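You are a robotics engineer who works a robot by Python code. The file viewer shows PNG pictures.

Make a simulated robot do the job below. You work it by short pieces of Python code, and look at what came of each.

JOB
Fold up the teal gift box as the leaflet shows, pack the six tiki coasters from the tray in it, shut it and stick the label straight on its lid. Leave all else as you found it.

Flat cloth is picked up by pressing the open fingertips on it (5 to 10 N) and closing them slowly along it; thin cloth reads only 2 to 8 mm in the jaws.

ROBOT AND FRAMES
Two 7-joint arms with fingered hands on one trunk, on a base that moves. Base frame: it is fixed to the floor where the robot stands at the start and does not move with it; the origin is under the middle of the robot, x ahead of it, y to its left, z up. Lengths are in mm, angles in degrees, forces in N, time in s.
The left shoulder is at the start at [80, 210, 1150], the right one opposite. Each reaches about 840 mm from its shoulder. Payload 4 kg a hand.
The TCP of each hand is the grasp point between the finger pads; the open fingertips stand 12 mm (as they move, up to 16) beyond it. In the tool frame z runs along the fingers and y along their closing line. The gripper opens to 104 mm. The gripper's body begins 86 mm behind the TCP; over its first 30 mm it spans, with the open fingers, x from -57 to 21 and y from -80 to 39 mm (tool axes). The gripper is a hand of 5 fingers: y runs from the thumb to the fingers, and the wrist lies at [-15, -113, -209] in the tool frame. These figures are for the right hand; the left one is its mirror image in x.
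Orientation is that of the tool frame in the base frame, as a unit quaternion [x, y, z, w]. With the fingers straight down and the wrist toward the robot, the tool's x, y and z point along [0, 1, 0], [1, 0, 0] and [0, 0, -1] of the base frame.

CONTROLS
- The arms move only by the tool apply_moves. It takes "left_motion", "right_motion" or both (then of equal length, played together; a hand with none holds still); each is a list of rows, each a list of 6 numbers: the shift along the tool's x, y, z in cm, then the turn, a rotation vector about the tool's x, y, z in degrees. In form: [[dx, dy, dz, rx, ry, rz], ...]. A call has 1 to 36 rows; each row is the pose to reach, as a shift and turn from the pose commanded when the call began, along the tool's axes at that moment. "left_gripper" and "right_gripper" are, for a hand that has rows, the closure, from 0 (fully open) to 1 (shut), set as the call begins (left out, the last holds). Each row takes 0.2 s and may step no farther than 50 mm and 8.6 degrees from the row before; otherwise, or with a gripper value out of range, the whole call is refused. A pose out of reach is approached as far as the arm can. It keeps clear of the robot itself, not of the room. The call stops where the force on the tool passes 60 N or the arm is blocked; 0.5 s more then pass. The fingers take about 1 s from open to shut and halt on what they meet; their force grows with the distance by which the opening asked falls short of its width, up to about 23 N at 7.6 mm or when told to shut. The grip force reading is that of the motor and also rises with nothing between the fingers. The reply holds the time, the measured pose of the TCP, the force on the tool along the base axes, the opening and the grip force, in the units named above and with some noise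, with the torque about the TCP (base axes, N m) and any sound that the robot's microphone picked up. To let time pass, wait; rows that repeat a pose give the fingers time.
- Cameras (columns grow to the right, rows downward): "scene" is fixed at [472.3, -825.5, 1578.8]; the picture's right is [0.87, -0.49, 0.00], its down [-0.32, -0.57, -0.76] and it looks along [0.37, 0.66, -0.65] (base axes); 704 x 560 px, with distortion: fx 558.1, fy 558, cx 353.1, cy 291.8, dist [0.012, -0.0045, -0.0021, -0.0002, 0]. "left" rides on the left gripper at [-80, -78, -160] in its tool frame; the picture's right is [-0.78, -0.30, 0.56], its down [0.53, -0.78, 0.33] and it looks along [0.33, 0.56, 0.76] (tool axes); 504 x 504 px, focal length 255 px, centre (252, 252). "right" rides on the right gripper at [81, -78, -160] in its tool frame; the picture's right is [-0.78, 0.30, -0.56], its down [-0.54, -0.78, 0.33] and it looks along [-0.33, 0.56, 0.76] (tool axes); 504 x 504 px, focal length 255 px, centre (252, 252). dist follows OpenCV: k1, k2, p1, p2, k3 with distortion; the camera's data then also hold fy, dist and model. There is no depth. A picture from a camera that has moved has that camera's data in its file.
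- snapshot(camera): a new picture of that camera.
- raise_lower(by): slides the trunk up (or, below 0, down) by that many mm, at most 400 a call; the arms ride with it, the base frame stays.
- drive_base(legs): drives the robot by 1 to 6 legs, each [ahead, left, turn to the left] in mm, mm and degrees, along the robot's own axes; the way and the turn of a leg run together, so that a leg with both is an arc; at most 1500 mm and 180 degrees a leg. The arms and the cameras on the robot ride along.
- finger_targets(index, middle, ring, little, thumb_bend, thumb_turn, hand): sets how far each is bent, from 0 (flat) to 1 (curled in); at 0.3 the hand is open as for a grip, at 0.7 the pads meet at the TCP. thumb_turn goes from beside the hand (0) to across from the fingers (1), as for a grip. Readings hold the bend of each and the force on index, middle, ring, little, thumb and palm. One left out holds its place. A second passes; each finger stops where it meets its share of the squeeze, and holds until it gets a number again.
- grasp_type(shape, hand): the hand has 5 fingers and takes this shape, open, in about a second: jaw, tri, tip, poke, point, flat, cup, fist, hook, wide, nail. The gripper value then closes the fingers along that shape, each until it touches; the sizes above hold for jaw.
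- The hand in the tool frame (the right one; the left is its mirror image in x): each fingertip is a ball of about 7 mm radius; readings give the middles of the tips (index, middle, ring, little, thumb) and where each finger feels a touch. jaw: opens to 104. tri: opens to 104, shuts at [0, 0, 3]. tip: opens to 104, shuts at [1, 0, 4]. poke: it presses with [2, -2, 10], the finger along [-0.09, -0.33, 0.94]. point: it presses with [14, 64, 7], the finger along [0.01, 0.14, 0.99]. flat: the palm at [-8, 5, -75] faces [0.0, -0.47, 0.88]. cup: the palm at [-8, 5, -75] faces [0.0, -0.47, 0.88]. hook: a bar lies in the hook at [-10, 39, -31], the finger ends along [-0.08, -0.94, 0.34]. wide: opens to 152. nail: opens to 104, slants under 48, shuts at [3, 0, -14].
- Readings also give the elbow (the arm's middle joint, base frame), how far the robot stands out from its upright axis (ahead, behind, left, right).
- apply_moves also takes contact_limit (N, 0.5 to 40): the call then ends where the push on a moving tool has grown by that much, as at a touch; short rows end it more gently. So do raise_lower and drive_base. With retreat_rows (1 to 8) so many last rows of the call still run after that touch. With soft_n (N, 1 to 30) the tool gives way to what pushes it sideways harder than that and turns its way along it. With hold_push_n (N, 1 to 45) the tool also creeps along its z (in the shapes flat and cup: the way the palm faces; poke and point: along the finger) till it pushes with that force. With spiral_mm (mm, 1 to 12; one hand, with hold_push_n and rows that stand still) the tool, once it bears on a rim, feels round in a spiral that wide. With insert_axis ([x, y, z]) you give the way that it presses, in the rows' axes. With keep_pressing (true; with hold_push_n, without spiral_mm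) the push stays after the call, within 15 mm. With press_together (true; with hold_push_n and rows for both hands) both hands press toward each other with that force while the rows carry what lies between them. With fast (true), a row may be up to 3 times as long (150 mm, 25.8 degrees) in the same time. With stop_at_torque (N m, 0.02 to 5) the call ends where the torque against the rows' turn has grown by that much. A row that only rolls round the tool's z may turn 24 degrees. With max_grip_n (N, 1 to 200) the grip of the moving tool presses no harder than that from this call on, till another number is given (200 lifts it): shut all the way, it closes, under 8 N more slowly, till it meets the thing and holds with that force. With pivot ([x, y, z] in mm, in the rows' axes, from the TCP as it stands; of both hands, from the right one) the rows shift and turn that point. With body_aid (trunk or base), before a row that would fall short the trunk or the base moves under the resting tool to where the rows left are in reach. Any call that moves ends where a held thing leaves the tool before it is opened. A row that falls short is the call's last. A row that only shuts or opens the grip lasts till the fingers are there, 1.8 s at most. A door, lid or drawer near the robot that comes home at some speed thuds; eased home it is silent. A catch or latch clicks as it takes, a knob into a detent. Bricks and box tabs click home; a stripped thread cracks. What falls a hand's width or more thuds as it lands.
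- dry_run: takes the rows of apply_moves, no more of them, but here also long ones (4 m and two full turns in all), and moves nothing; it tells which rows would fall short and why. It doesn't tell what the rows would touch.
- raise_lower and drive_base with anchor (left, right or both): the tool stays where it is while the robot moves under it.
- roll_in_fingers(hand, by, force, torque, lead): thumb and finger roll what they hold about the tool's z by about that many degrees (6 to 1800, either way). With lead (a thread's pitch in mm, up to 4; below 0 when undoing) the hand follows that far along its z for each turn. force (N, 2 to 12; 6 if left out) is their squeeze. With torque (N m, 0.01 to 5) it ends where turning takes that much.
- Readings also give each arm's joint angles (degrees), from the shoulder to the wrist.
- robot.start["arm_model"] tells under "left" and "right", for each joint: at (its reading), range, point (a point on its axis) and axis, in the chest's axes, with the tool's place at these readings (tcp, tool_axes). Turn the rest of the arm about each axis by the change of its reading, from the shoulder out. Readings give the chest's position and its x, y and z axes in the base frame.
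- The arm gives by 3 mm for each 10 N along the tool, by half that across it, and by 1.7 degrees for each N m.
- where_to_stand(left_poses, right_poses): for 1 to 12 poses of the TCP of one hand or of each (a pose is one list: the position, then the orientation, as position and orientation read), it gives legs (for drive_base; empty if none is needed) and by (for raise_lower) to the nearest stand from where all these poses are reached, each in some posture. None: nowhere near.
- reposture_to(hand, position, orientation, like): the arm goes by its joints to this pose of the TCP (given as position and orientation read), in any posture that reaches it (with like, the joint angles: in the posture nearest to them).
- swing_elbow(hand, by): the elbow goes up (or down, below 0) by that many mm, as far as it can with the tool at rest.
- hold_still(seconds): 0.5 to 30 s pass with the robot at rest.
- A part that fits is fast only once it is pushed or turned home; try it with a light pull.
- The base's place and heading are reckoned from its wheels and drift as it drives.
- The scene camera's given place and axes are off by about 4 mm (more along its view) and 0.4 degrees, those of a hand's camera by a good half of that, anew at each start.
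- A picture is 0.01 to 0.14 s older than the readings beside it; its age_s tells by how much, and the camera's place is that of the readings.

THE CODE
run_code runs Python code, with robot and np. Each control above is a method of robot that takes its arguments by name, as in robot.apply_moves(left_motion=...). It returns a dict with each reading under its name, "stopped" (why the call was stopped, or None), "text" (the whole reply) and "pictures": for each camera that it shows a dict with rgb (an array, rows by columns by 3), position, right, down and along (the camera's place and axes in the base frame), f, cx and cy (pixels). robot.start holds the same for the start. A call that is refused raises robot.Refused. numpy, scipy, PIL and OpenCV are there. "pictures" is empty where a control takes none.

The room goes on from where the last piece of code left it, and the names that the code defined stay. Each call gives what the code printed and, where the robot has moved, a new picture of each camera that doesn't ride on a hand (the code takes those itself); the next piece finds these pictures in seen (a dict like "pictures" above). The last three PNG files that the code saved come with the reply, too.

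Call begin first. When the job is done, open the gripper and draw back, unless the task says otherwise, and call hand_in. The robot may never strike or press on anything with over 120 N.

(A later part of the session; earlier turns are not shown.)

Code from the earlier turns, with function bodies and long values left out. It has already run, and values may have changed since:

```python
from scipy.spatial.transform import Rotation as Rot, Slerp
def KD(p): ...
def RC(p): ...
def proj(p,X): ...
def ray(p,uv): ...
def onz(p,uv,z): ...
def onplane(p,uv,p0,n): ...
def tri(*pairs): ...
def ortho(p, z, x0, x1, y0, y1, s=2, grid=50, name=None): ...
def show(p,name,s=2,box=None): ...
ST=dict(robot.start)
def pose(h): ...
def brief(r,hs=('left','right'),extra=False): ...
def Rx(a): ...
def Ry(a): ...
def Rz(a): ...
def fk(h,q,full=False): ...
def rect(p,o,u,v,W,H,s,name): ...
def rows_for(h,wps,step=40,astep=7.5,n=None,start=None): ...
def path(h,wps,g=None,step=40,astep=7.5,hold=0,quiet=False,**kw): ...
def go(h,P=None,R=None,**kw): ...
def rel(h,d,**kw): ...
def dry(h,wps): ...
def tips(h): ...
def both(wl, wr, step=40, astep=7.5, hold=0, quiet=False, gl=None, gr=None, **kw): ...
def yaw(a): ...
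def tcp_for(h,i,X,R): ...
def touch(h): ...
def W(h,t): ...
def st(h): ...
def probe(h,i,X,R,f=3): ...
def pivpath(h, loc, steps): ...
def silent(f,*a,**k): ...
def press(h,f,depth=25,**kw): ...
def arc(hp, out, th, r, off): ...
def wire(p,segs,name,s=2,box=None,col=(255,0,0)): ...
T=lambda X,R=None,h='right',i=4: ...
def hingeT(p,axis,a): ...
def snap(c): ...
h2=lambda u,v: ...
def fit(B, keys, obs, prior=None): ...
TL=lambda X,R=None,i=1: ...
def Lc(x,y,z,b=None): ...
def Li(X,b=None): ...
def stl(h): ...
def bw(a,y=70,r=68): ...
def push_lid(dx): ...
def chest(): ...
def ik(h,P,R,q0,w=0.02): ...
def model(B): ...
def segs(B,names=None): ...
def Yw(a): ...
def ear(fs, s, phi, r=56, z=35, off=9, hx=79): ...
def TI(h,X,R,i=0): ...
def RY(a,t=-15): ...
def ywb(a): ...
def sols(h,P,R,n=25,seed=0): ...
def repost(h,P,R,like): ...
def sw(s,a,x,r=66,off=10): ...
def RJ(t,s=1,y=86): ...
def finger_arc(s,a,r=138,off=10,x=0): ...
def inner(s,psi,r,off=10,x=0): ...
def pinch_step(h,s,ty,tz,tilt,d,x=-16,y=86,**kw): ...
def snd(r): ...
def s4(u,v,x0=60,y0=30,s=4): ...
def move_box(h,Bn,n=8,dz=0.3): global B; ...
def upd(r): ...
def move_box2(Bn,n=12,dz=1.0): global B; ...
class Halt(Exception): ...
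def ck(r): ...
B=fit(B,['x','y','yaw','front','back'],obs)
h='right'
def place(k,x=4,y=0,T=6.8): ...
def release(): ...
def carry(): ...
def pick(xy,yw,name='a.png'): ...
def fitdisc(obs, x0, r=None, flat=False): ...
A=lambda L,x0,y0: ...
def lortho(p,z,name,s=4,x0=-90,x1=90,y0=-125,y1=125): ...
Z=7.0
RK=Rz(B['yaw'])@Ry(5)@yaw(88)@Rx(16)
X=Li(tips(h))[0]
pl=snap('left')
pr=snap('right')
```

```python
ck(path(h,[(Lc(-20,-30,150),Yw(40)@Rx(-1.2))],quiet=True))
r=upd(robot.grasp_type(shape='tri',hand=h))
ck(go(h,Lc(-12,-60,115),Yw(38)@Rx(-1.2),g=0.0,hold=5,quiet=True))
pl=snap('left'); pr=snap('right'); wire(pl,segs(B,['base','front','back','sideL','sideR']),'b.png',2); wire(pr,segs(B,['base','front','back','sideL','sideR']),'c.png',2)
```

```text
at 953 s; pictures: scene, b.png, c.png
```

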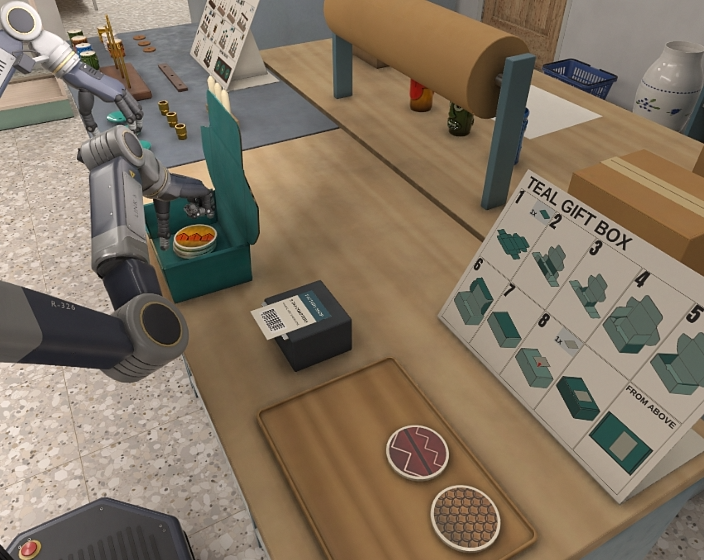

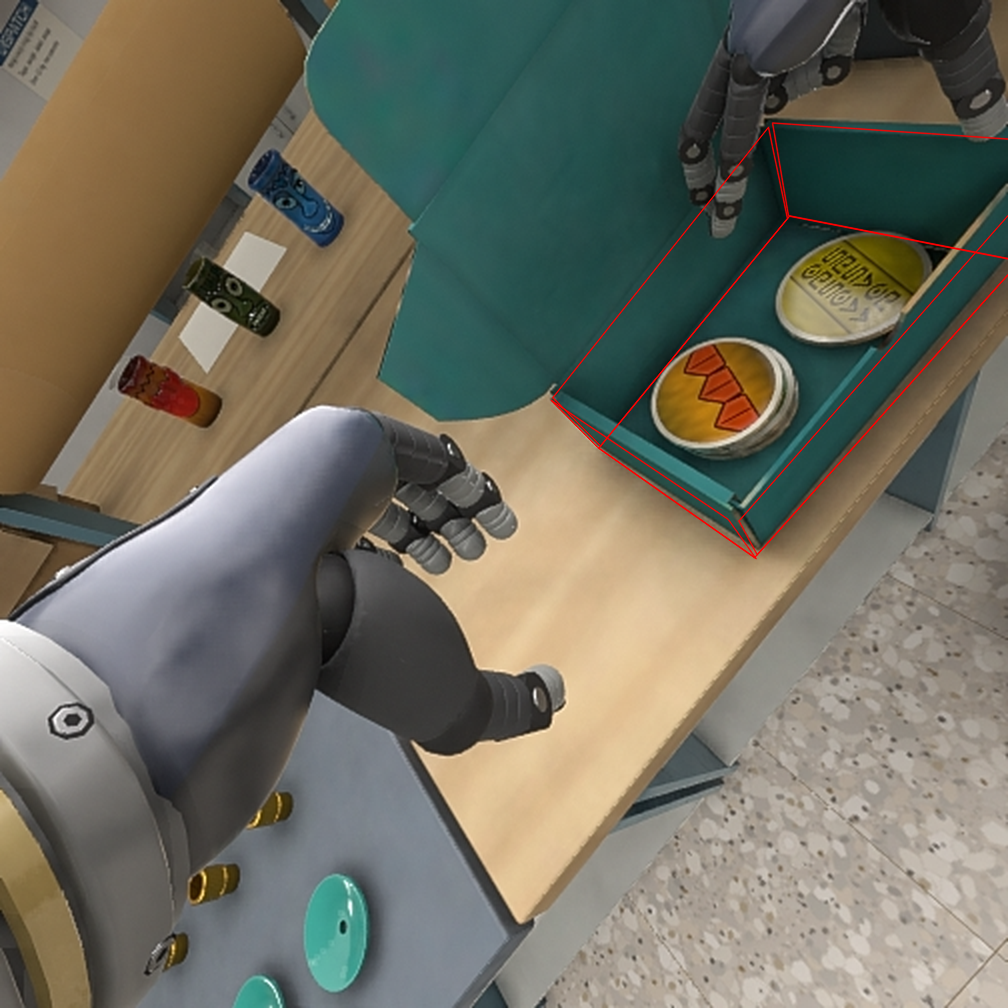

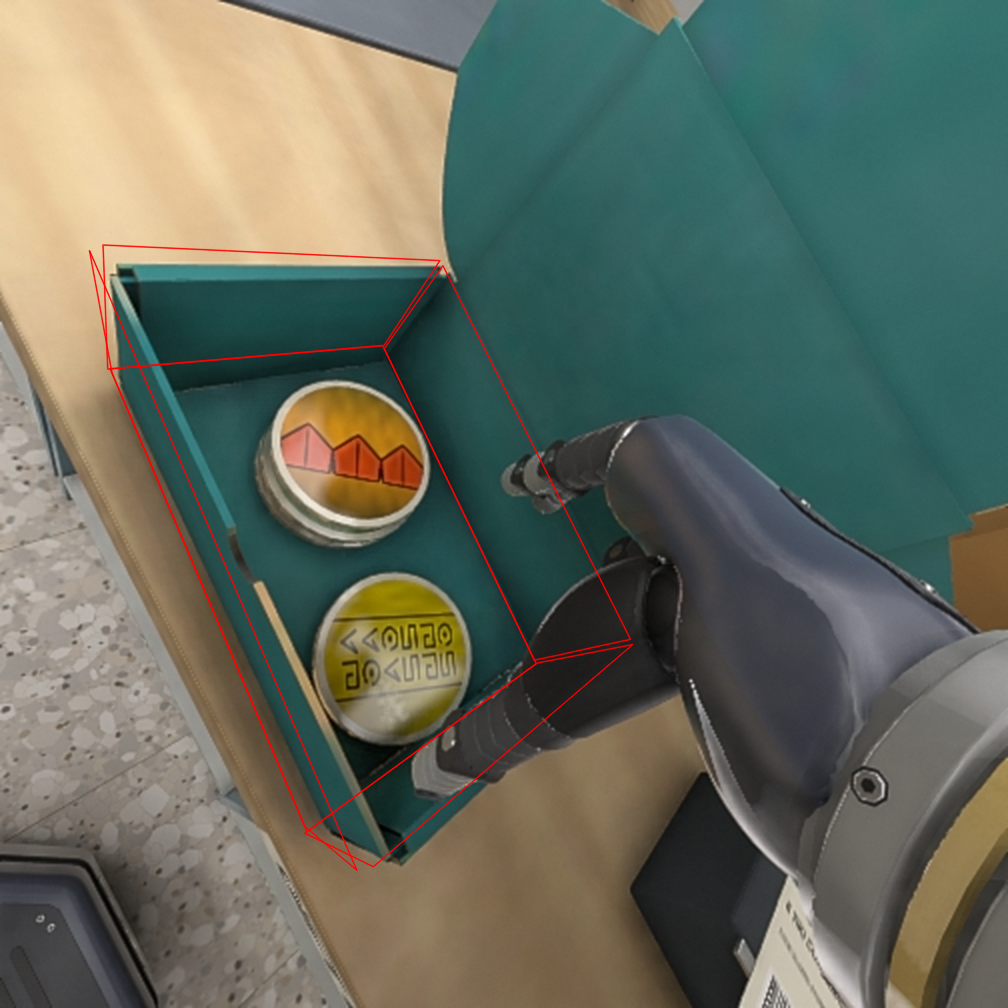

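```python
obs=[(pl,'base',1,h2(757,544)),(pl,'front',2,h2(745,506)),(pl,'back',2,h2(555,393)),(pr,'front',2,h2(113,276)),(pr,'front',3,h2(386,858)),(pr,'base',0,h2(326,831)),(pr,'back',2,h2(447,274)),(pr,'base',1,h2(119,381))]
B=fit(B,['x','y','yaw','front','back'],obs)
lortho(pr,8,'a.png')
yr=[h2(*p) for p in [(314,670),(327,612),(365,578),(400,573),(445,592),(470,645),(462,692),(395,743),(350,735)]]
yl=[h2(*p) for p in [(776,305),(795,265),(840,238),(885,232),(925,252),(830,342),(795,334)]]
Y=fitdisc([(pl,yl),(pr,yr)],[-13,-64,8,0,0,45],r=45)
```

```text
{'x': 643.4, 'y': 146.8, 'yaw': -2.9, 'front': 87.6, 'back': 89.1} res [ 0.4  1.3 -2.8 -0.6 -0.6 -0.4 -0.7 -4.8  2.9  4.5  1.2  1.1 -0.5 -2.1  0.6 -0.6]
[-13.31 -64.86   7.74  -0.01  -0.02  45.  ] [ 0.2  0.2  0.5  0.6 -0.3 -0.3  0.1 -0.1 -0.3 -0.4 -0.8  0.2 -0.3 -1.4 -1.2  0.7]
at 953 s; pictures: a.png
```

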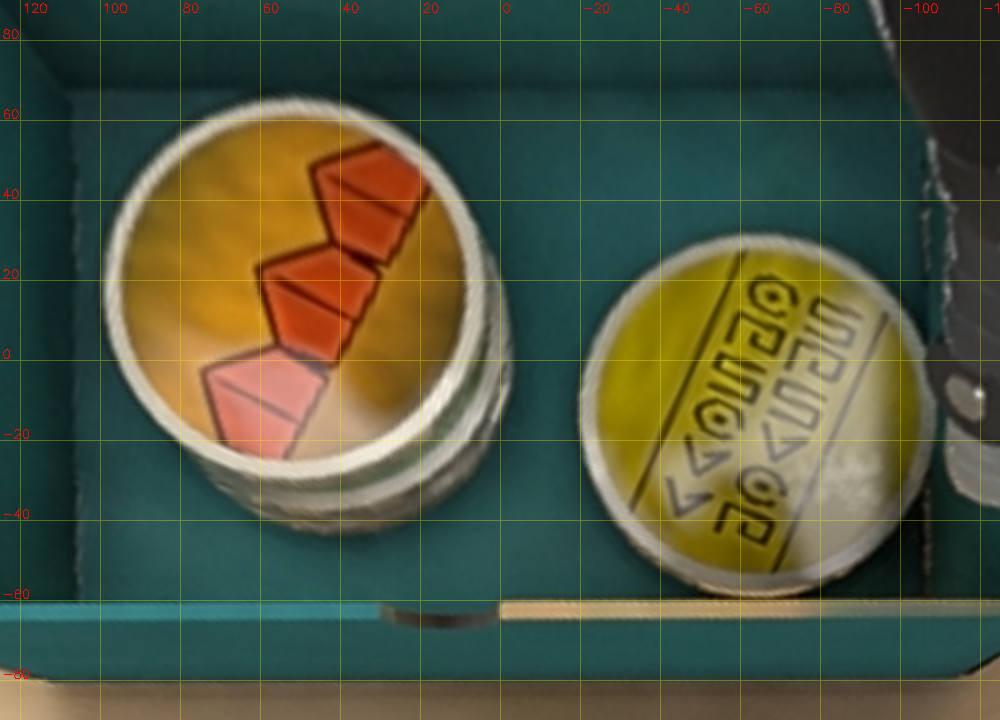

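```python
RG=Yw(34)@Rx(-1.2)
ck(go(h,Lc(-12,-63.5,105),RG,quiet=True,hold=1))
ck(go(h,Lc(-12,-63.5,24),RG,step=6,contact_limit=3,quiet=True)); stl(h)
r=silent(go,h,Lc(-12,-63.5,4),RG,step=2,contact_limit=3,quiet=True); stl(h)
show(snap('right'),'a.png',2)
if Li(pose(h)[0])[2]>13.5: raise Halt('high')
r=rel(h,[0,0,0.01],hold=3,hold_push_n=4,quiet=True); stl(h)
r=rel(h,[0,0,0.01],g=0.35,hold=8,max_grip_n=6,hold_push_n=4,quiet=True); stl(h); print(r['right_gripper_width'],r['right_fingertips'],r['right_touch'])
r=ck(rel(h,[0,0,8],step=2,hold=4,quiet=True)); stl(h); print(r['right_gripper_width'],r['right_mean force'],r['right_fingertips'],r['right_touch'])
show(snap('right'),'b.png',2)
```

```text
right Ploc [-13.4 -62.9  21. ] F [0.2, -0.2, 0.3] ff [0.1, 0.0, 0.0, 0.0, 0.0, 0.1] touch []
right Ploc [-10.  -63.8  11.3] F [0.0, 0.8, 0.2] ff [0.0, 0.4, 0.0, 0.1, 0.3, 0.0] touch [(1, [48.9, -40.2, 0.4]), (4, [-59.7, -96.3, 0.5])]
right Ploc [-11.1 -63.9  11.1] F [-0.5, -1.4, 5.2] ff [0.0, 3.7, 0.0, 0.0, 0.8, 0.0] touch [(1, [46.0, -38.5, 2.0]), (4, [-61.2, -97.0, 1.4])]
right Ploc [-11.7 -63.1  10.5] F [-0.7, -0.5, 3.1] ff [3.0, 2.7, 0.0, 0.1, 9.1, 0.0] touch [(0, [21.6, -33.2, 7.4]), (1, [32.9, -45.9, 5.0]), (4, [-53.9, -89.9, 2.9])]
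85.8 [[7.6, 49.0, 4.6], [-8.6, 48.7, 4.2], [-25.0, -5.0, -65.0], [-36.9, -6.4, -70.4], [-0.4, -50.8, 2.3]] [[6.2, 44.2, 3.8], [-10.5, 46.5, 6.2], None, None, [1.1, -50.1, 6.8]]
right Ploc [-11.9 -62.9  18.9] F [0.5, 0.0, -1.6] ff [3.5, 2.3, 0.1, 0.0, 5.5, 0.0] touch [(0, [21.2, -33.5, 16.9]), (1, [29.8, -45.6, 16.5]), (4, [-49.3, -88.1, 15.5])]
86.0 [0.16, -0.07, -0.69] [[7.6, 49.0, 4.6], [-8.6, 48.7, 4.2], [-25.0, -5.0, -65.0], [-35.9, -4.7, -70.7], [-0.4, -50.8, 2.3]] [[5.9, 43.9, 2.9], [-9.0, 44.2, 3.3], None, None, [-0.1, -45.2, 2.5]]
at 965 s; pictures: scene, a.png, b.png
```

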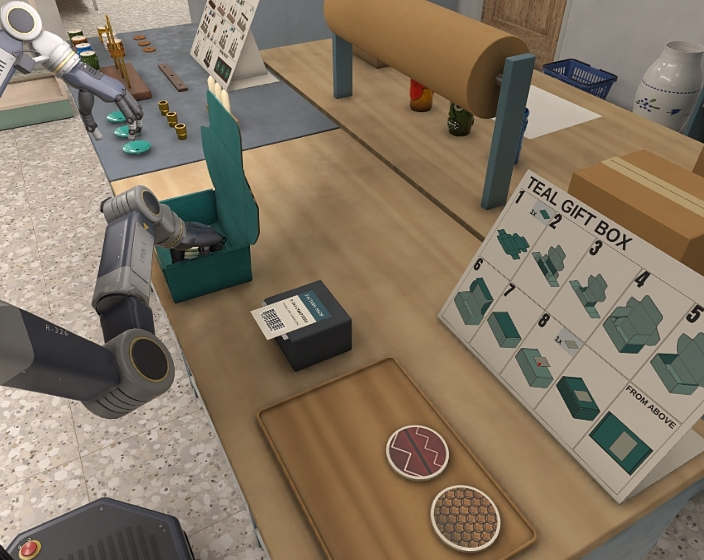

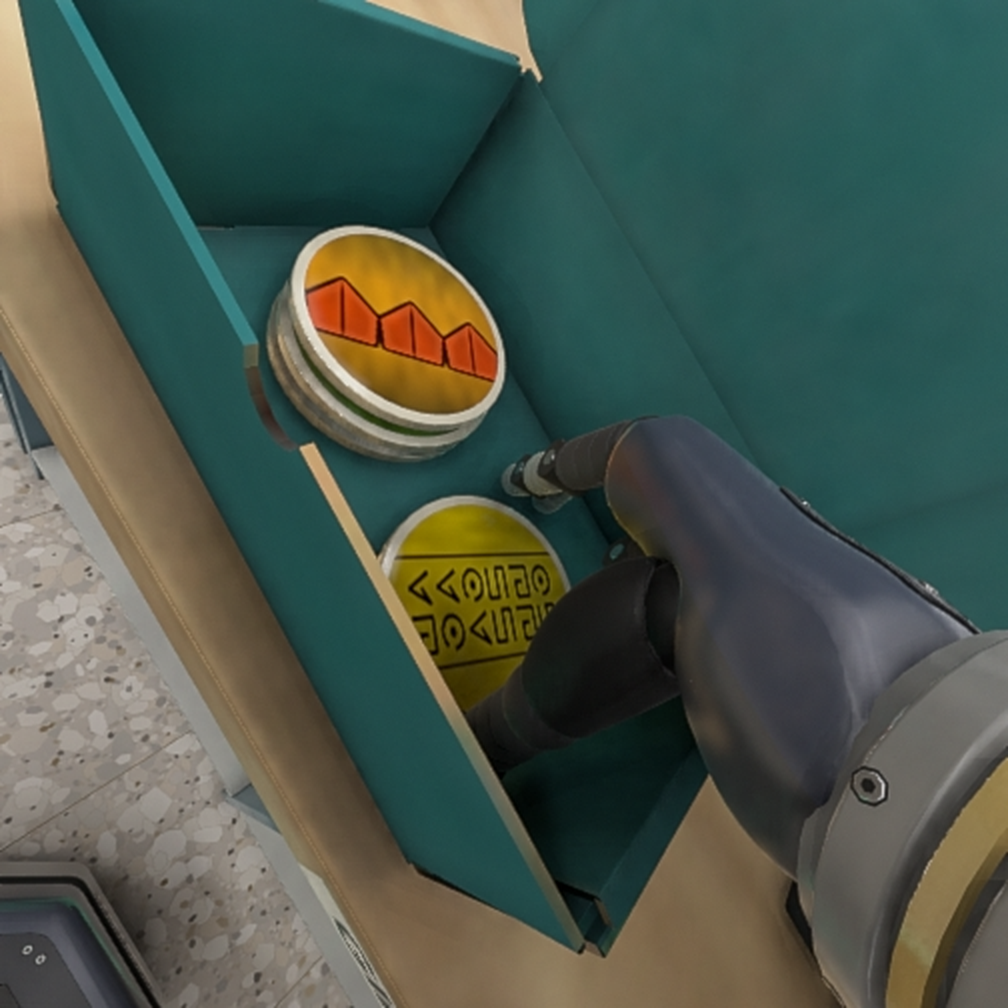

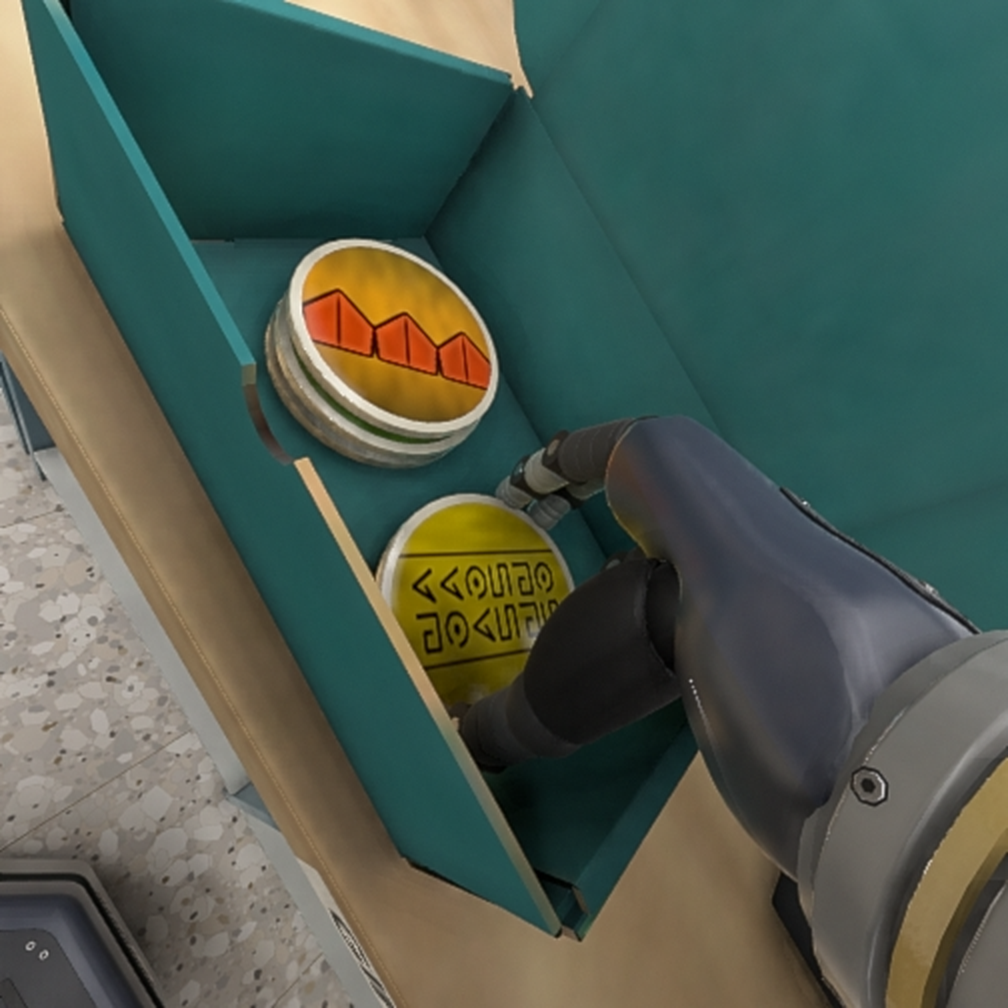

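```python
p0=snap('right')
for k in range(3):
    r=ck(path(h,[(Lc(0,-54,19),RG),(Lc(-12,-60,19),RG)]*6,step=22,quiet=True,hold=8)); print(r['time_s'],r['right_gripper_width'],r['right_finger forces'],r['right_touch'])
p1=snap('right')
show(p0,'a.png',6,(170,230,310,370)); show(p1,'b.png',6,(170,230,310,370))
def set_down(x,y,z0,R):
    h='right'
    ck(go(h,Lc(x,y,z0+8),R,step=15,hold=1,quiet=True))
    r=silent(go,h,Lc(x,y,z0-6),R,step=1.5,contact_limit=2.5,quiet=True); print(str(r['stopped'])[:40]); stl(h)
    r=rel(h,[0,0,0.01],hold=3,quiet=True); print('mean',r['right_mean force'])
    if r['right_mean force'][2]<=-0.5: raise Halt('not set')
    release()
RG=Yw(42)@Rx(-1.2)
set_down(1,-51,11,RG)
pr=snap('right'); lortho(pr,8,'c.png')
```

```text
968.8 85.9 [3.6, 1.9, 0.1, 0.0, 5.5, 0.0] [[8.2, 44.3, 3.8], [-8.3, 43.8, 4.3], None, None, [0.3, -45.2, 3.2]]
972.9 84.6 [3.7, 1.9, 0.0, 0.0, 5.6, 0.0] [[8.6, 42.9, 2.7], [-8.9, 43.5, 3.3], None, None, [-0.2, -44.9, 1.9]]
977.0 84.1 [3.9, 1.7, 0.0, 0.0, 5.6, 0.1] [[7.9, 43.9, 4.1], [-7.5, 44.1, 2.6], None, None, [0.9, -44.9, 2.2]]
stopped in row 7 (right hand): the force
right Ploc [ -0.7 -50.7  10.5] F [0.0, 0.5, 0.3] ff [3.8, 2.0, 0.0, 0.1, 6.5, 0.0] touch [(0, [26.4, -15.7, 8.2]), (1, [37.0, -26.5, 8.6]), (4, [-33.7, -82.0, 6.6])]
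mean [0.25, 0.26, 0.04]
right Ploc [ -0.6 -50.8  10.6] F [0.0, 0.0, 0.7] ff [0.1, 0.0, 0.0, 0.0, 0.0, 0.0] touch []
at 989 s; pictures: scene, a.png, b.png, c.png
```

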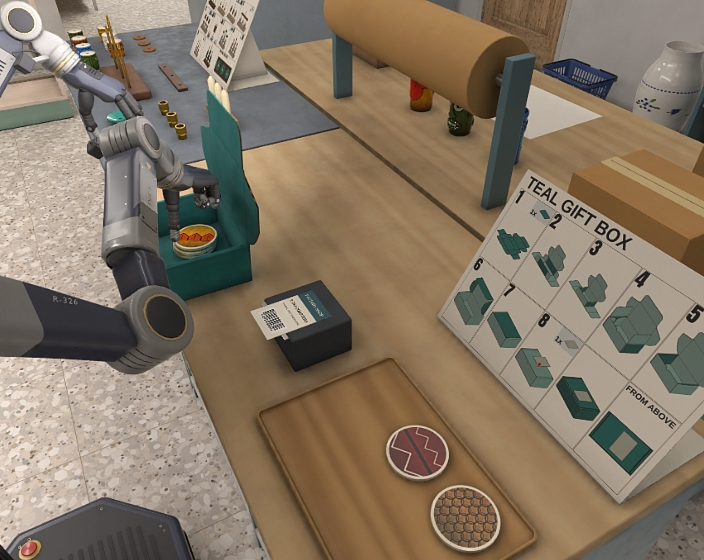

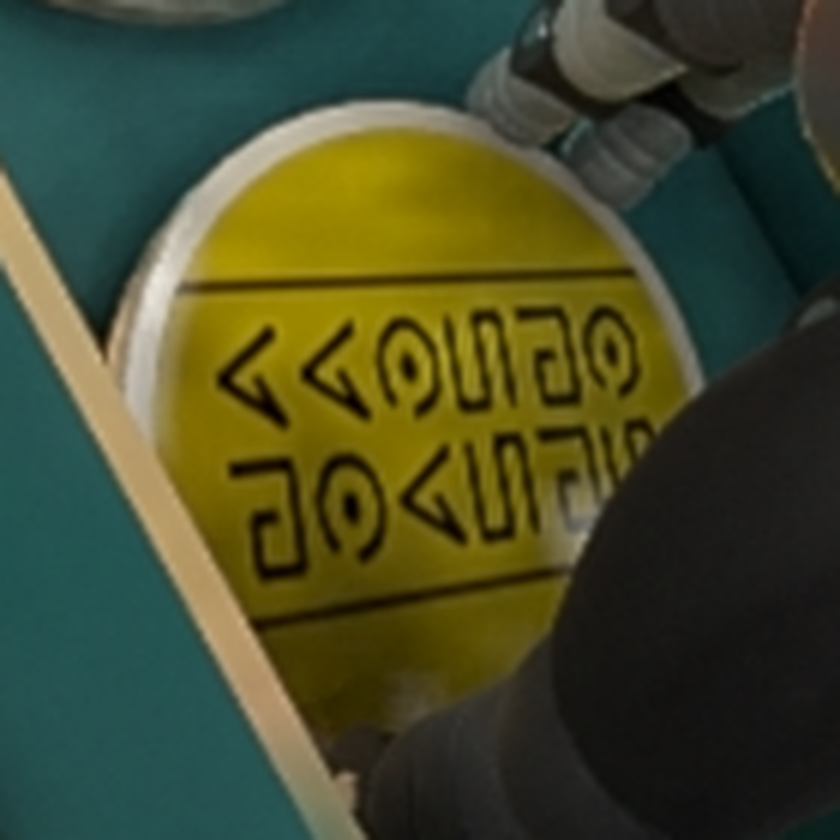

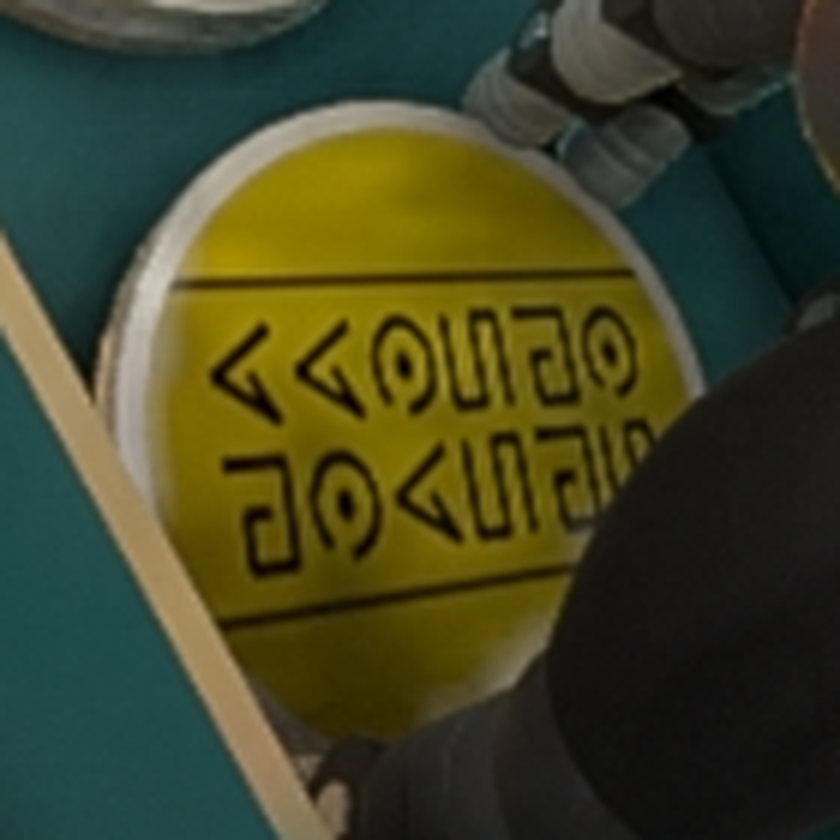

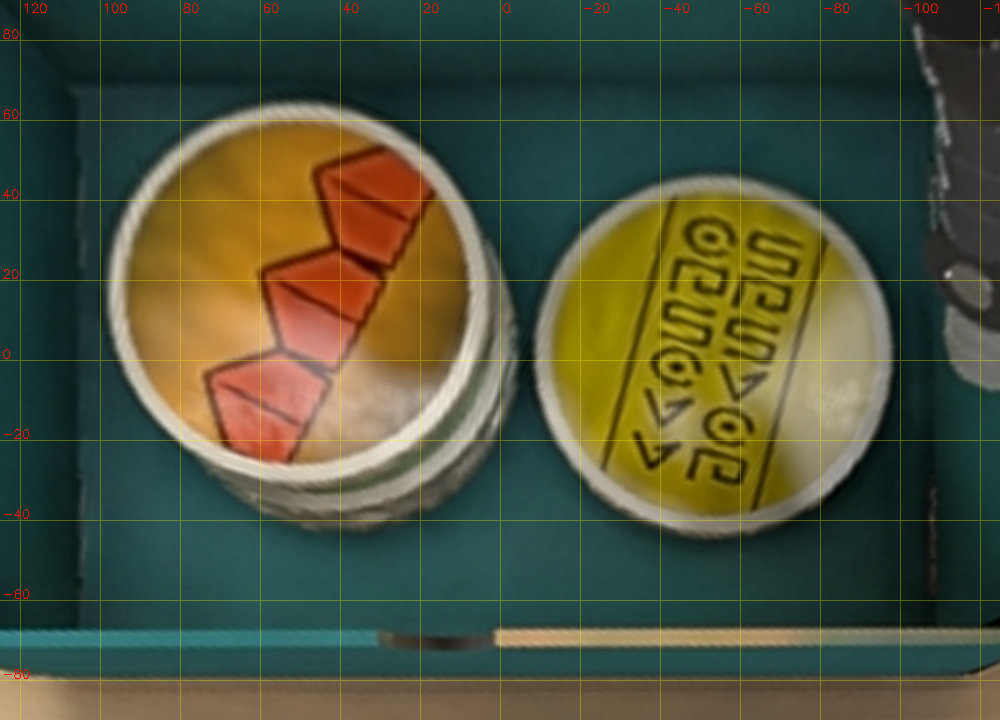

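```python
def pick2(xy,name='a.png',yw=43):
    h='right'; R=yaw(yw)@Rx(-1.2); x,y=xy
    ck(path(h,[([625,-100,990],R),([x-30,y+60,990],R),([x,y,940],R),([x,y,888],R)],step=35,astep=6,hold=2,g=0.0,quiet=True))
    ck(go(h,[x,y,886],R,hold=1,quiet=True))
    r=silent(go,h,[x,y,868],R,step=2,contact_limit=3,quiet=True); st(h)
    show(snap('right'),name,2)
    if r['right_position'][2]>878.5: raise Halt('high')
    r=rel(h,[0,0,0.01],hold=3,hold_push_n=4.5,quiet=True)
    r=rel(h,[0,0,0.01],g=0.35,hold=8,max_grip_n=6,hold_push_n=4.5,quiet=True); st(h); print(r['right_gripper_width'])
    r=ck(rel(h,[0,0,10],step=2.5,hold=4,quiet=True)); st(h); print(r['right_gripper_width'],r['right_mean force'])
    if not (84.5<r['right_gripper_width']<90 and r['right_mean force'][2]<-0.3): raise Halt('hold')
def smooth_path(pts,vmax=26,acc=5):
    # pts: positions; rounded corners and eased speed; returns row positions
    from scipy.interpolate import splprep, splev
    pts=np.array(pts,float); d=np.r_[0,np.cumsum(np.linalg.norm(np.diff(pts,axis=0),axis=1))]
    s=np.arange(0,d[-1],2.); Q=np.stack([np.interp(s,d,pts[:,i]) for i in range(3)],1); Q=np.vstack([Q,pts[-1]])
    k=20; Qp=np.vstack([2*Q[0]-Q[k:0:-1],Q,2*Q[-1]-Q[-2:-k-2:-1]]); w=np.ones(2*k+1)/(2*k+1)
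    Q=np.stack([np.convolve(Qp[:,i],w,'valid') for i in range(3)],1)
    d=np.r_[0,np.cumsum(np.linalg.norm(np.diff(Q,axis=0),axis=1))]; L=d[-1]; ss=[];s=0;v=0
    while s<L-0.5:
        v=min(v+acc,vmax,max(2,np.sqrt(2*acc*(L-s))*0.8)); s=min(L,s+v); ss.append(s)
    return np.stack([np.interp(ss,d,Q[:,i]) for i in range(3)],1)
def carry2(x,y):
    h='right'; P0,R0=pose(h)
    Q=smooth_path([P0,P0+[-10,5,25],[630,-330,915],[612,-280,976],[612,-100,978],Lc(x-8,y-30,115),Lc(x,y,112)],vmax=30)
    n=len(Q); sl=Rot.from_matrix(R0.T@RG).as_rotvec()
    ck(path(h,[(q,R0@Rot.from_rotvec(sl*(i+1)/n).as_matrix()) for i,q in enumerate(Q)],step=49,quiet=True)); print(n,ST['right_gripper_width'])
pick2((775.5,-465.5))
show(snap('right'),'b.png',2)
```

```text
right P [776.1, -465.7, 875.4] F [-0.6, -0.3, 1.7] ff [0.0, 1.9, 0.0, 0.0, 0.3, 0.1] touch [(1, [-9.8, 62.1, 12.6], [828.3, -430.1, 864.3])]
right P [775.4, -465.3, 875.5] F [-0.2, -1.5, 6.1] ff [0.5, 4.1, 0.1, 0.0, 7.3, 0.0] touch [(0, [8.3, 44.5, 2.1], [802.2, -428.8, 874.0]), (1, [-9.0, 47.3, 6.1], [816.1, -439.4, 870.1]), (4, [2.1, -52.7, 7.4], [735.7, -499.8, 867.3])]
87.9
right P [776.0, -466.8, 884.4] F [-0.2, 0.3, -1.4] ff [1.2, 3.4, 0.1, 0.0, 4.5, 0.0] touch [(0, [8.4, 45.0, 3.8], [803.1, -429.8, 881.4]), (1, [-7.3, 45.0, 4.1], [813.8, -441.3, 881.1]), (4, [-0.6, -43.5, 3.2], [744.8, -497.0, 880.4])]
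89.1 [-0.21, 0.29, -0.81]
at 1004 s; pictures: scene, a.png, b.png
```

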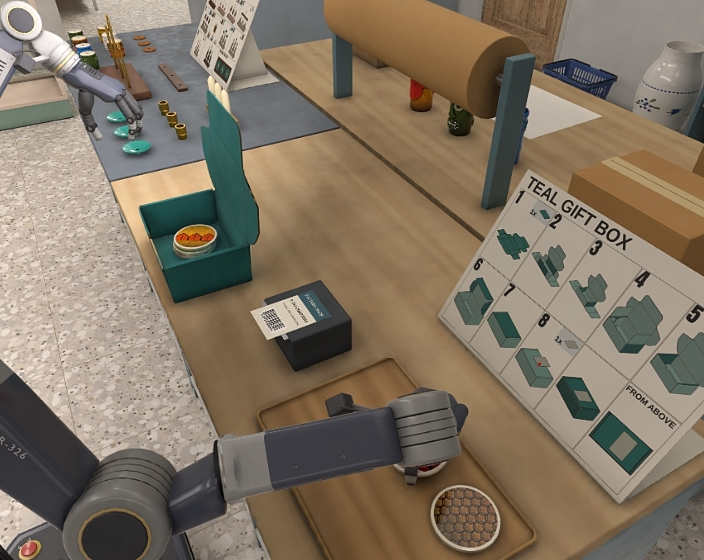

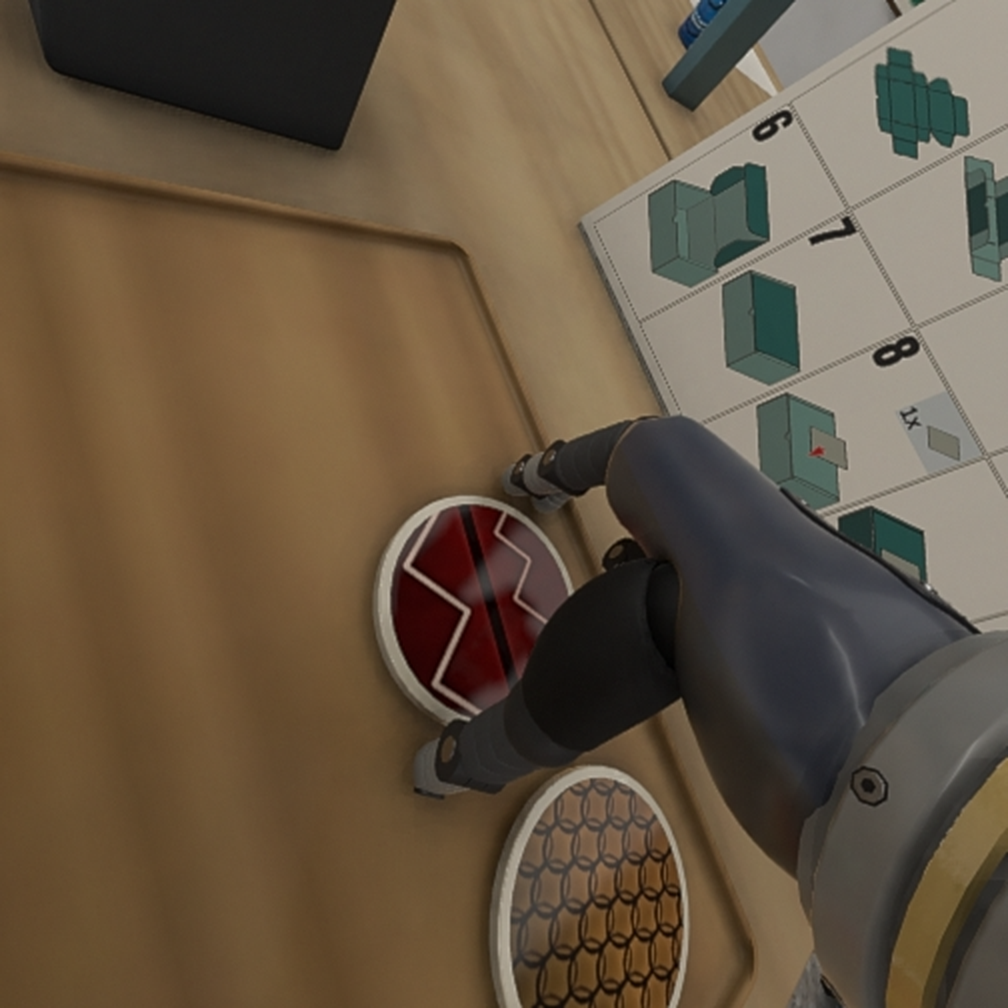

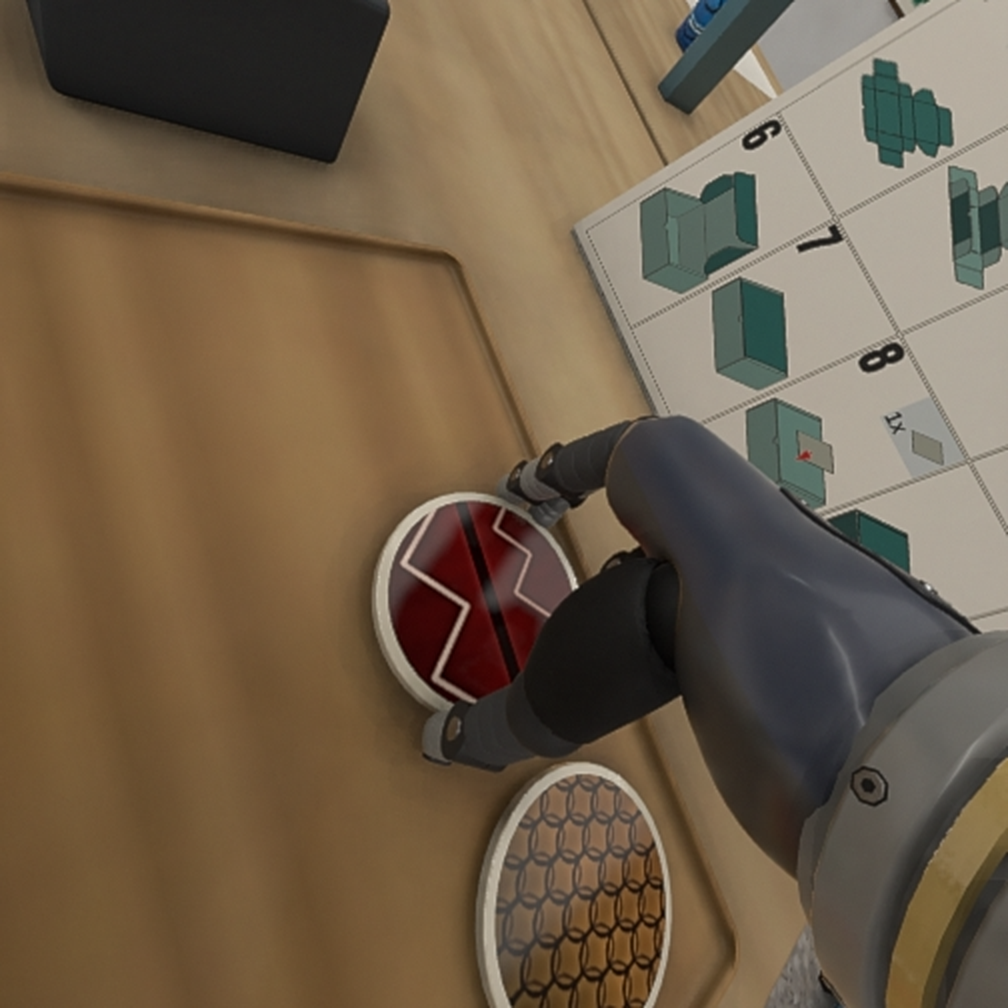

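```python
def carry2(x,y):
    h='right'; P0,R0=pose(h)
    Q=smooth_path([P0,P0+[-8,4,22],[650,-385,915],[612,-310,978],[612,-100,978],Lc(x-8,y-30,115),Lc(x,y,112)],vmax=32)
    n=len(Q); sl=Rot.from_matrix(R0.T@RG).as_rotvec()
    ck(path(h,[(q,R0@Rot.from_rotvec(sl*(i+1)/n).as_matrix()) for i,q in enumerate(Q)],step=49,quiet=True)); print(n,ST['right_gripper_width'])
carry2(1,-51)
set_down(1,-50.5,19,RG)
pr=snap('right'); lortho(pr,16,'c.png')
pick2((773.5,-577.5))
show(snap('right'),'b.png',2)
```

```text
27 87.7
stopped in row 9 (right hand): the force
right Ploc [ -0.1 -50.1  17.5] F [0.5, 0.5, 0.8] ff [1.7, 3.1, 0.0, 0.0, 4.9, 0.1] touch [(0, [28.4, -13.3, 15.1]), (1, [37.9, -26.5, 14.7]), (4, [-32.6, -79.7, 15.4])]
mean [-0.3, -0.05, 0.2]
right Ploc [  0.  -50.1  17.4] F [0.7, 0.0, -0.6] ff [0.0, 0.0, 0.1, 0.0, 0.1, 0.1] touch []
right P [771.6, -579.0, 875.3] F [0.0, 0.1, -0.9] ff [0.0, 0.1, 0.0, 0.1, 0.0, 0.0] touch []
right P [770.5, -578.0, 875.0] F [0.7, -0.1, 4.7] ff [2.8, 2.8, 0.1, 0.0, 7.8, 0.1] touch [(0, [7.6, 41.7, 4.3], [795.7, -543.9, 871.3]), (1, [-8.8, 45.3, 7.2], [809.6, -553.3, 868.6]), (4, [0.6, -50.7, 4.4], [733.2, -612.3, 869.8])]
86.7
right P [771.4, -577.7, 883.6] F [-0.6, 0.4, -0.5] ff [3.4, 2.2, 0.0, 0.0, 5.6, 0.1] touch [(0, [7.3, 43.0, 3.7], [797.9, -543.0, 880.7]), (1, [-7.5, 43.1, 3.4], [808.1, -553.7, 881.1]), (4, [-0.3, -45.7, 2.3], [738.3, -609.1, 880.4])]
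84.5 [0.08, 0.21, -0.78]
Traceback (most recent call last):
  File "code134", line 9, in <module>
    pick2((773.5,-577.5))
    ~~~~~^^^^^^^^^^^^^^^^
  File "code133", line 11, in pick2
    if not (84.5<r['right_gripper_width']<90 and r['right_mean force'][2]<-0.3): raise Halt('hold')
                                                                                 ^^^^^^^^^^^^^^^^^^
Halt: hold
at 1040 s; pictures: scene, c.png, a.png
```

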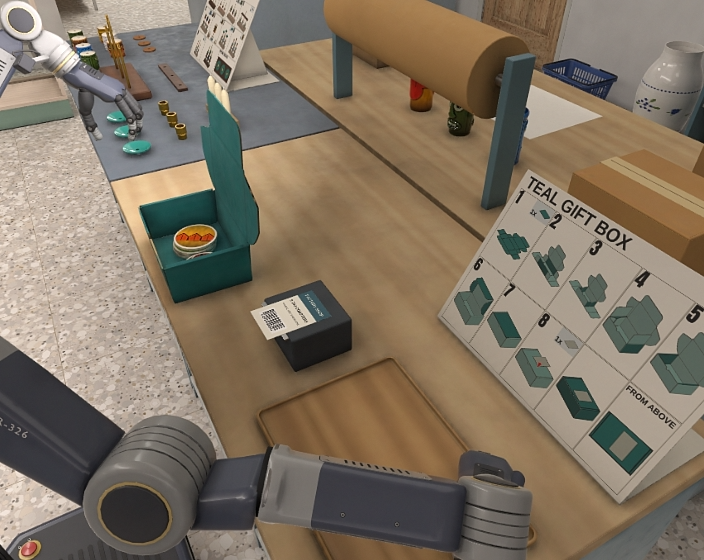

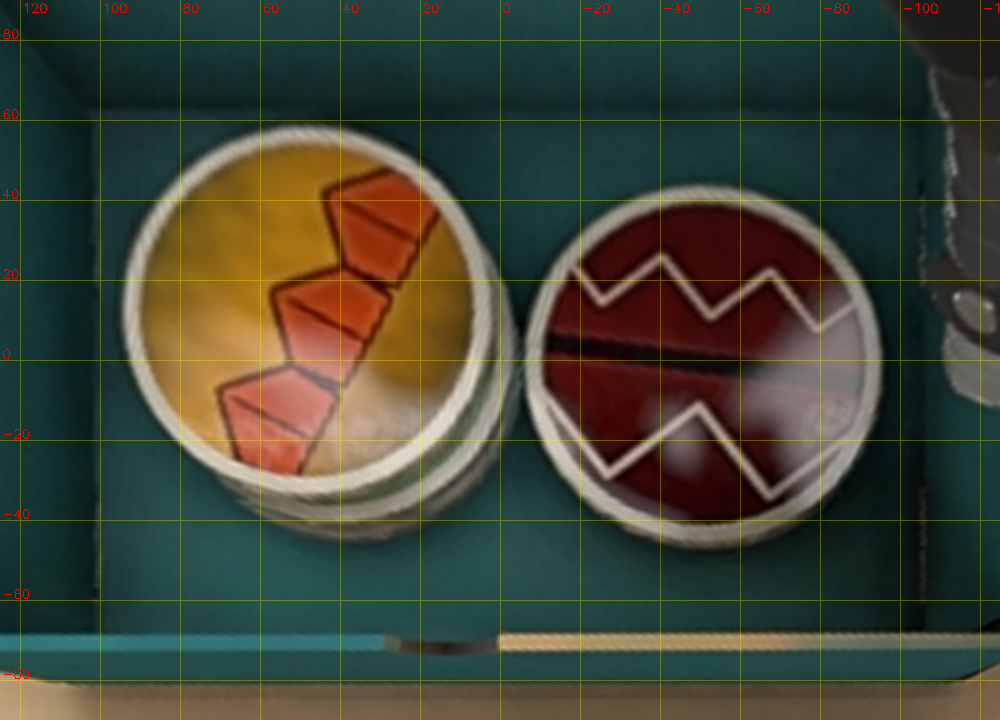

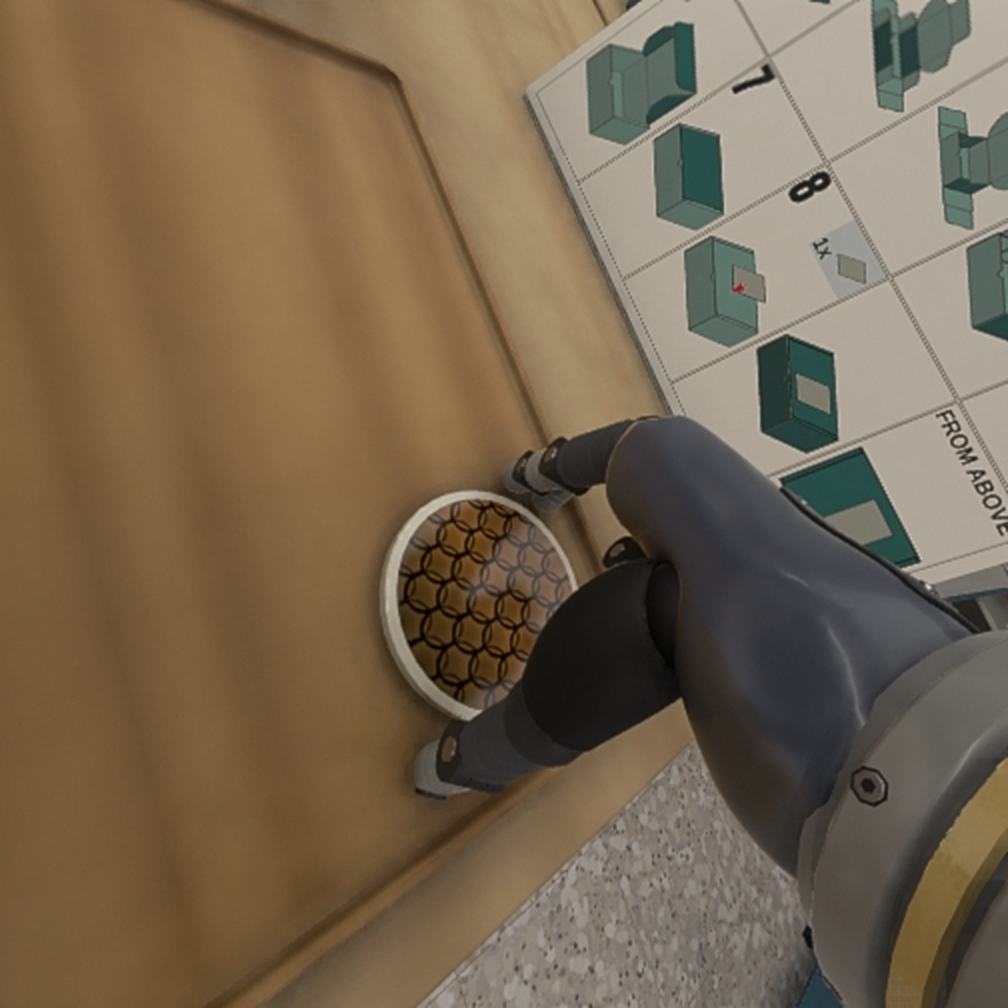

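```python
r=silent(rel,h,[0,0,-14],step=1.5,contact_limit=2.5,quiet=True); st(h)
r=rel(h,[0,0,0.01],g=0.0,hold=4,quiet=True)
P=pose(h)[0]
r=go(h,[P[0]+0.5,P[1]-0.5,P[2]+1],yaw(43)@Rx(-1.2),hold=1,quiet=True)
r=rel(h,[0,0,0.01],hold=5,hold_push_n=5,quiet=True); st(h)
r=rel(h,[0,0,0.01],g=0.35,hold=8,max_grip_n=5.5,hold_push_n=5,quiet=True); st(h); print(r['right_gripper_width'])
r=ck(rel(h,[0,0,10],step=2.5,hold=4,quiet=True)); st(h); print(r['right_gripper_width'],r['right_mean force'],r['right_fingertips'])
show(snap('right'),'b.png',2)
```

```text
right P [769.8, -577.1, 876.6] F [0.3, 0.0, 0.1] ff [3.3, 2.2, 0.0, 0.0, 5.7, 0.0] touch [(0, [8.2, 43.0, 3.7], [795.7, -541.7, 873.7]), (1, [-7.7, 42.5, 4.0], [806.2, -553.7, 873.5]), (4, [0.2, -46.1, 2.0], [736.0, -608.4, 873.7])]
right P [772.8, -578.5, 874.5] F [-1.4, -0.2, 3.8] ff [0.1, 3.1, 0.1, 0.0, 1.0, 0.0] touch [(1, [-10.1, 62.2, 10.8], [825.5, -543.5, 865.4]), (4, [-0.1, -60.5, 7.9], [728.7, -619.5, 865.0])]
right P [771.5, -578.3, 876.0] F [-0.8, -1.9, 7.0] ff [1.6, 3.9, 0.0, 0.0, 8.2, 0.1] touch [(0, [7.6, 43.2, 3.3], [798.1, -543.3, 873.4]), (1, [-9.0, 46.8, 8.5], [812.1, -553.0, 868.3]), (4, [2.6, -50.9, 5.5], [732.5, -610.9, 869.6])]
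83.7
right P [771.4, -580.1, 881.8] F [0.5, 0.3, -0.1] ff [2.7, 3.0, 0.1, 0.0, 5.7, 0.0] touch [(0, [7.1, 45.0, 4.9], [799.7, -544.3, 877.9]), (1, [-8.2, 45.0, 2.9], [810.1, -555.6, 879.8]), (4, [-0.2, -44.2, 2.2], [739.1, -610.2, 878.7])]
81.6 [0.11, -0.11, -1.08] [[8.0, 50.5, 4.4], [-9.5, 49.7, 4.0], [-25.4, -4.9, -65.4], [-36.6, -6.3, -70.4], [0.6, -50.3, 2.4]]
at 1055 s; pictures: scene, b.png
```

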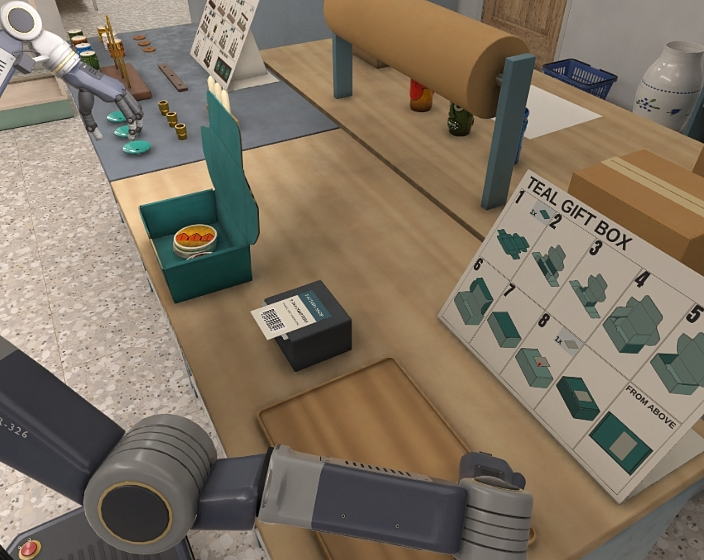

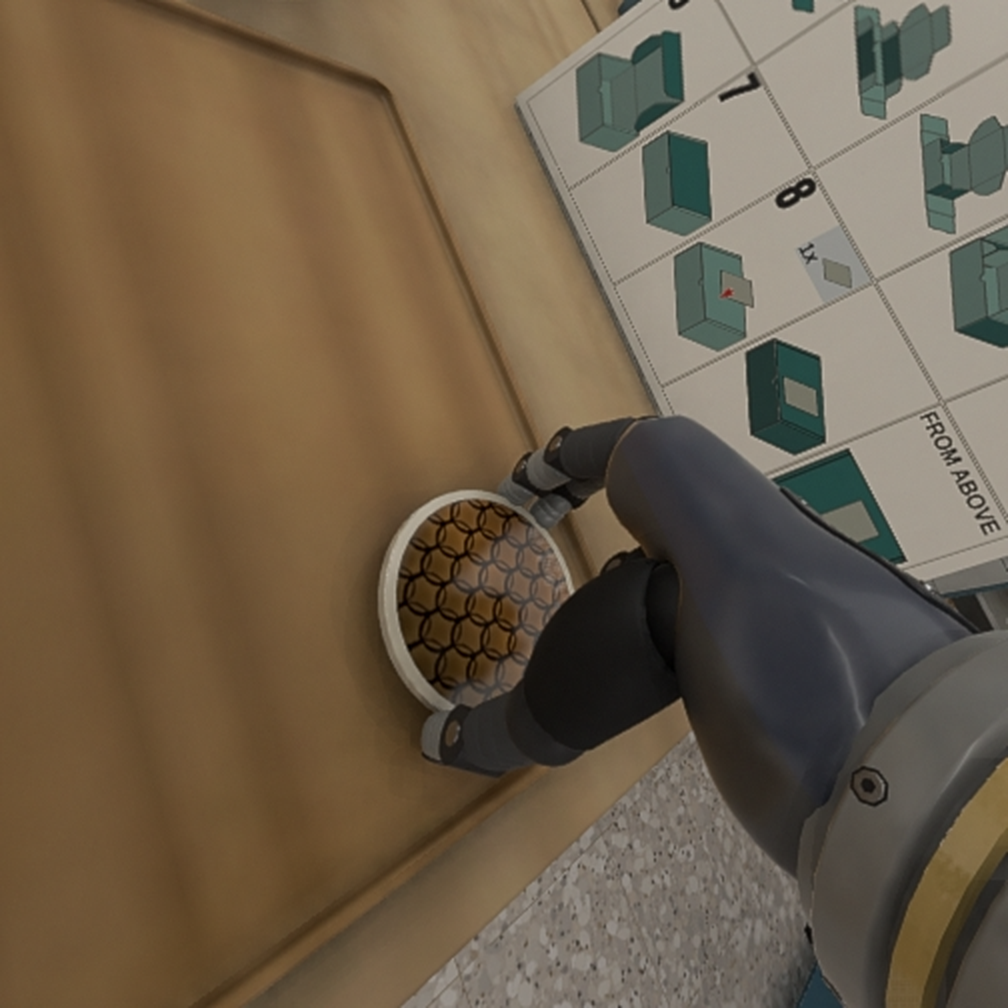

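```python
def sep():
    t=np.array(ST['right_fingertips']); return round((t[0,1]+t[1,1])/2-t[4,1],1)
P0,R0=pose(h); p0=snap('right')
Q=smooth_path([P0,P0+[-10,10,8],[690,-430,892]],vmax=30)
r=ck(path(h,[(q,R0) for q in Q],step=49,hold=3,quiet=True)); st(h); print(sep(),r['right_gripper_width'])
p1=snap('right'); show(p0,'a.png',6,(170,230,310,370)); show(p1,'b.png',6,(170,230,310,370))
if sep()<98.5: raise Halt('creep')
carry2(1,-51); print(sep())
set_down(1.5,-50.5,26,RG)
pr=snap('right'); lortho(pr,23,'c.png')
```

```text
right P [689.8, -427.5, 892.3] F [0.5, -0.5, -1.4] ff [2.7, 3.3, 0.0, 0.0, 5.8, 0.0] touch [(0, [7.5, 45.1, 2.9], [717.9, -391.4, 890.4]), (1, [-6.9, 44.6, 2.3], [727.3, -402.3, 890.9]), (4, [-0.7, -44.0, 2.0], [658.0, -457.8, 889.4])]
100.1 82.6
24 83.3
99.5
stopped in row 9 (right hand): the force
right Ploc [  0.7 -52.   26.5] F [0.7, 0.2, 0.3] ff [3.0, 3.0, 0.1, 0.0, 5.5, 0.0] touch [(0, [28.9, -16.3, 24.3]), (1, [37.9, -28.2, 24.6]), (4, [-31.3, -81.4, 23.5])]
mean [0.17, 0.17, 0.68]
right Ploc [  0.3 -51.8  26.3] F [-1.0, -0.2, 0.7] ff [0.1, 0.1, 0.0, 0.0, 0.1, 0.1] touch []
at 1076 s; pictures: scene, a.png, b.png, c.png
```

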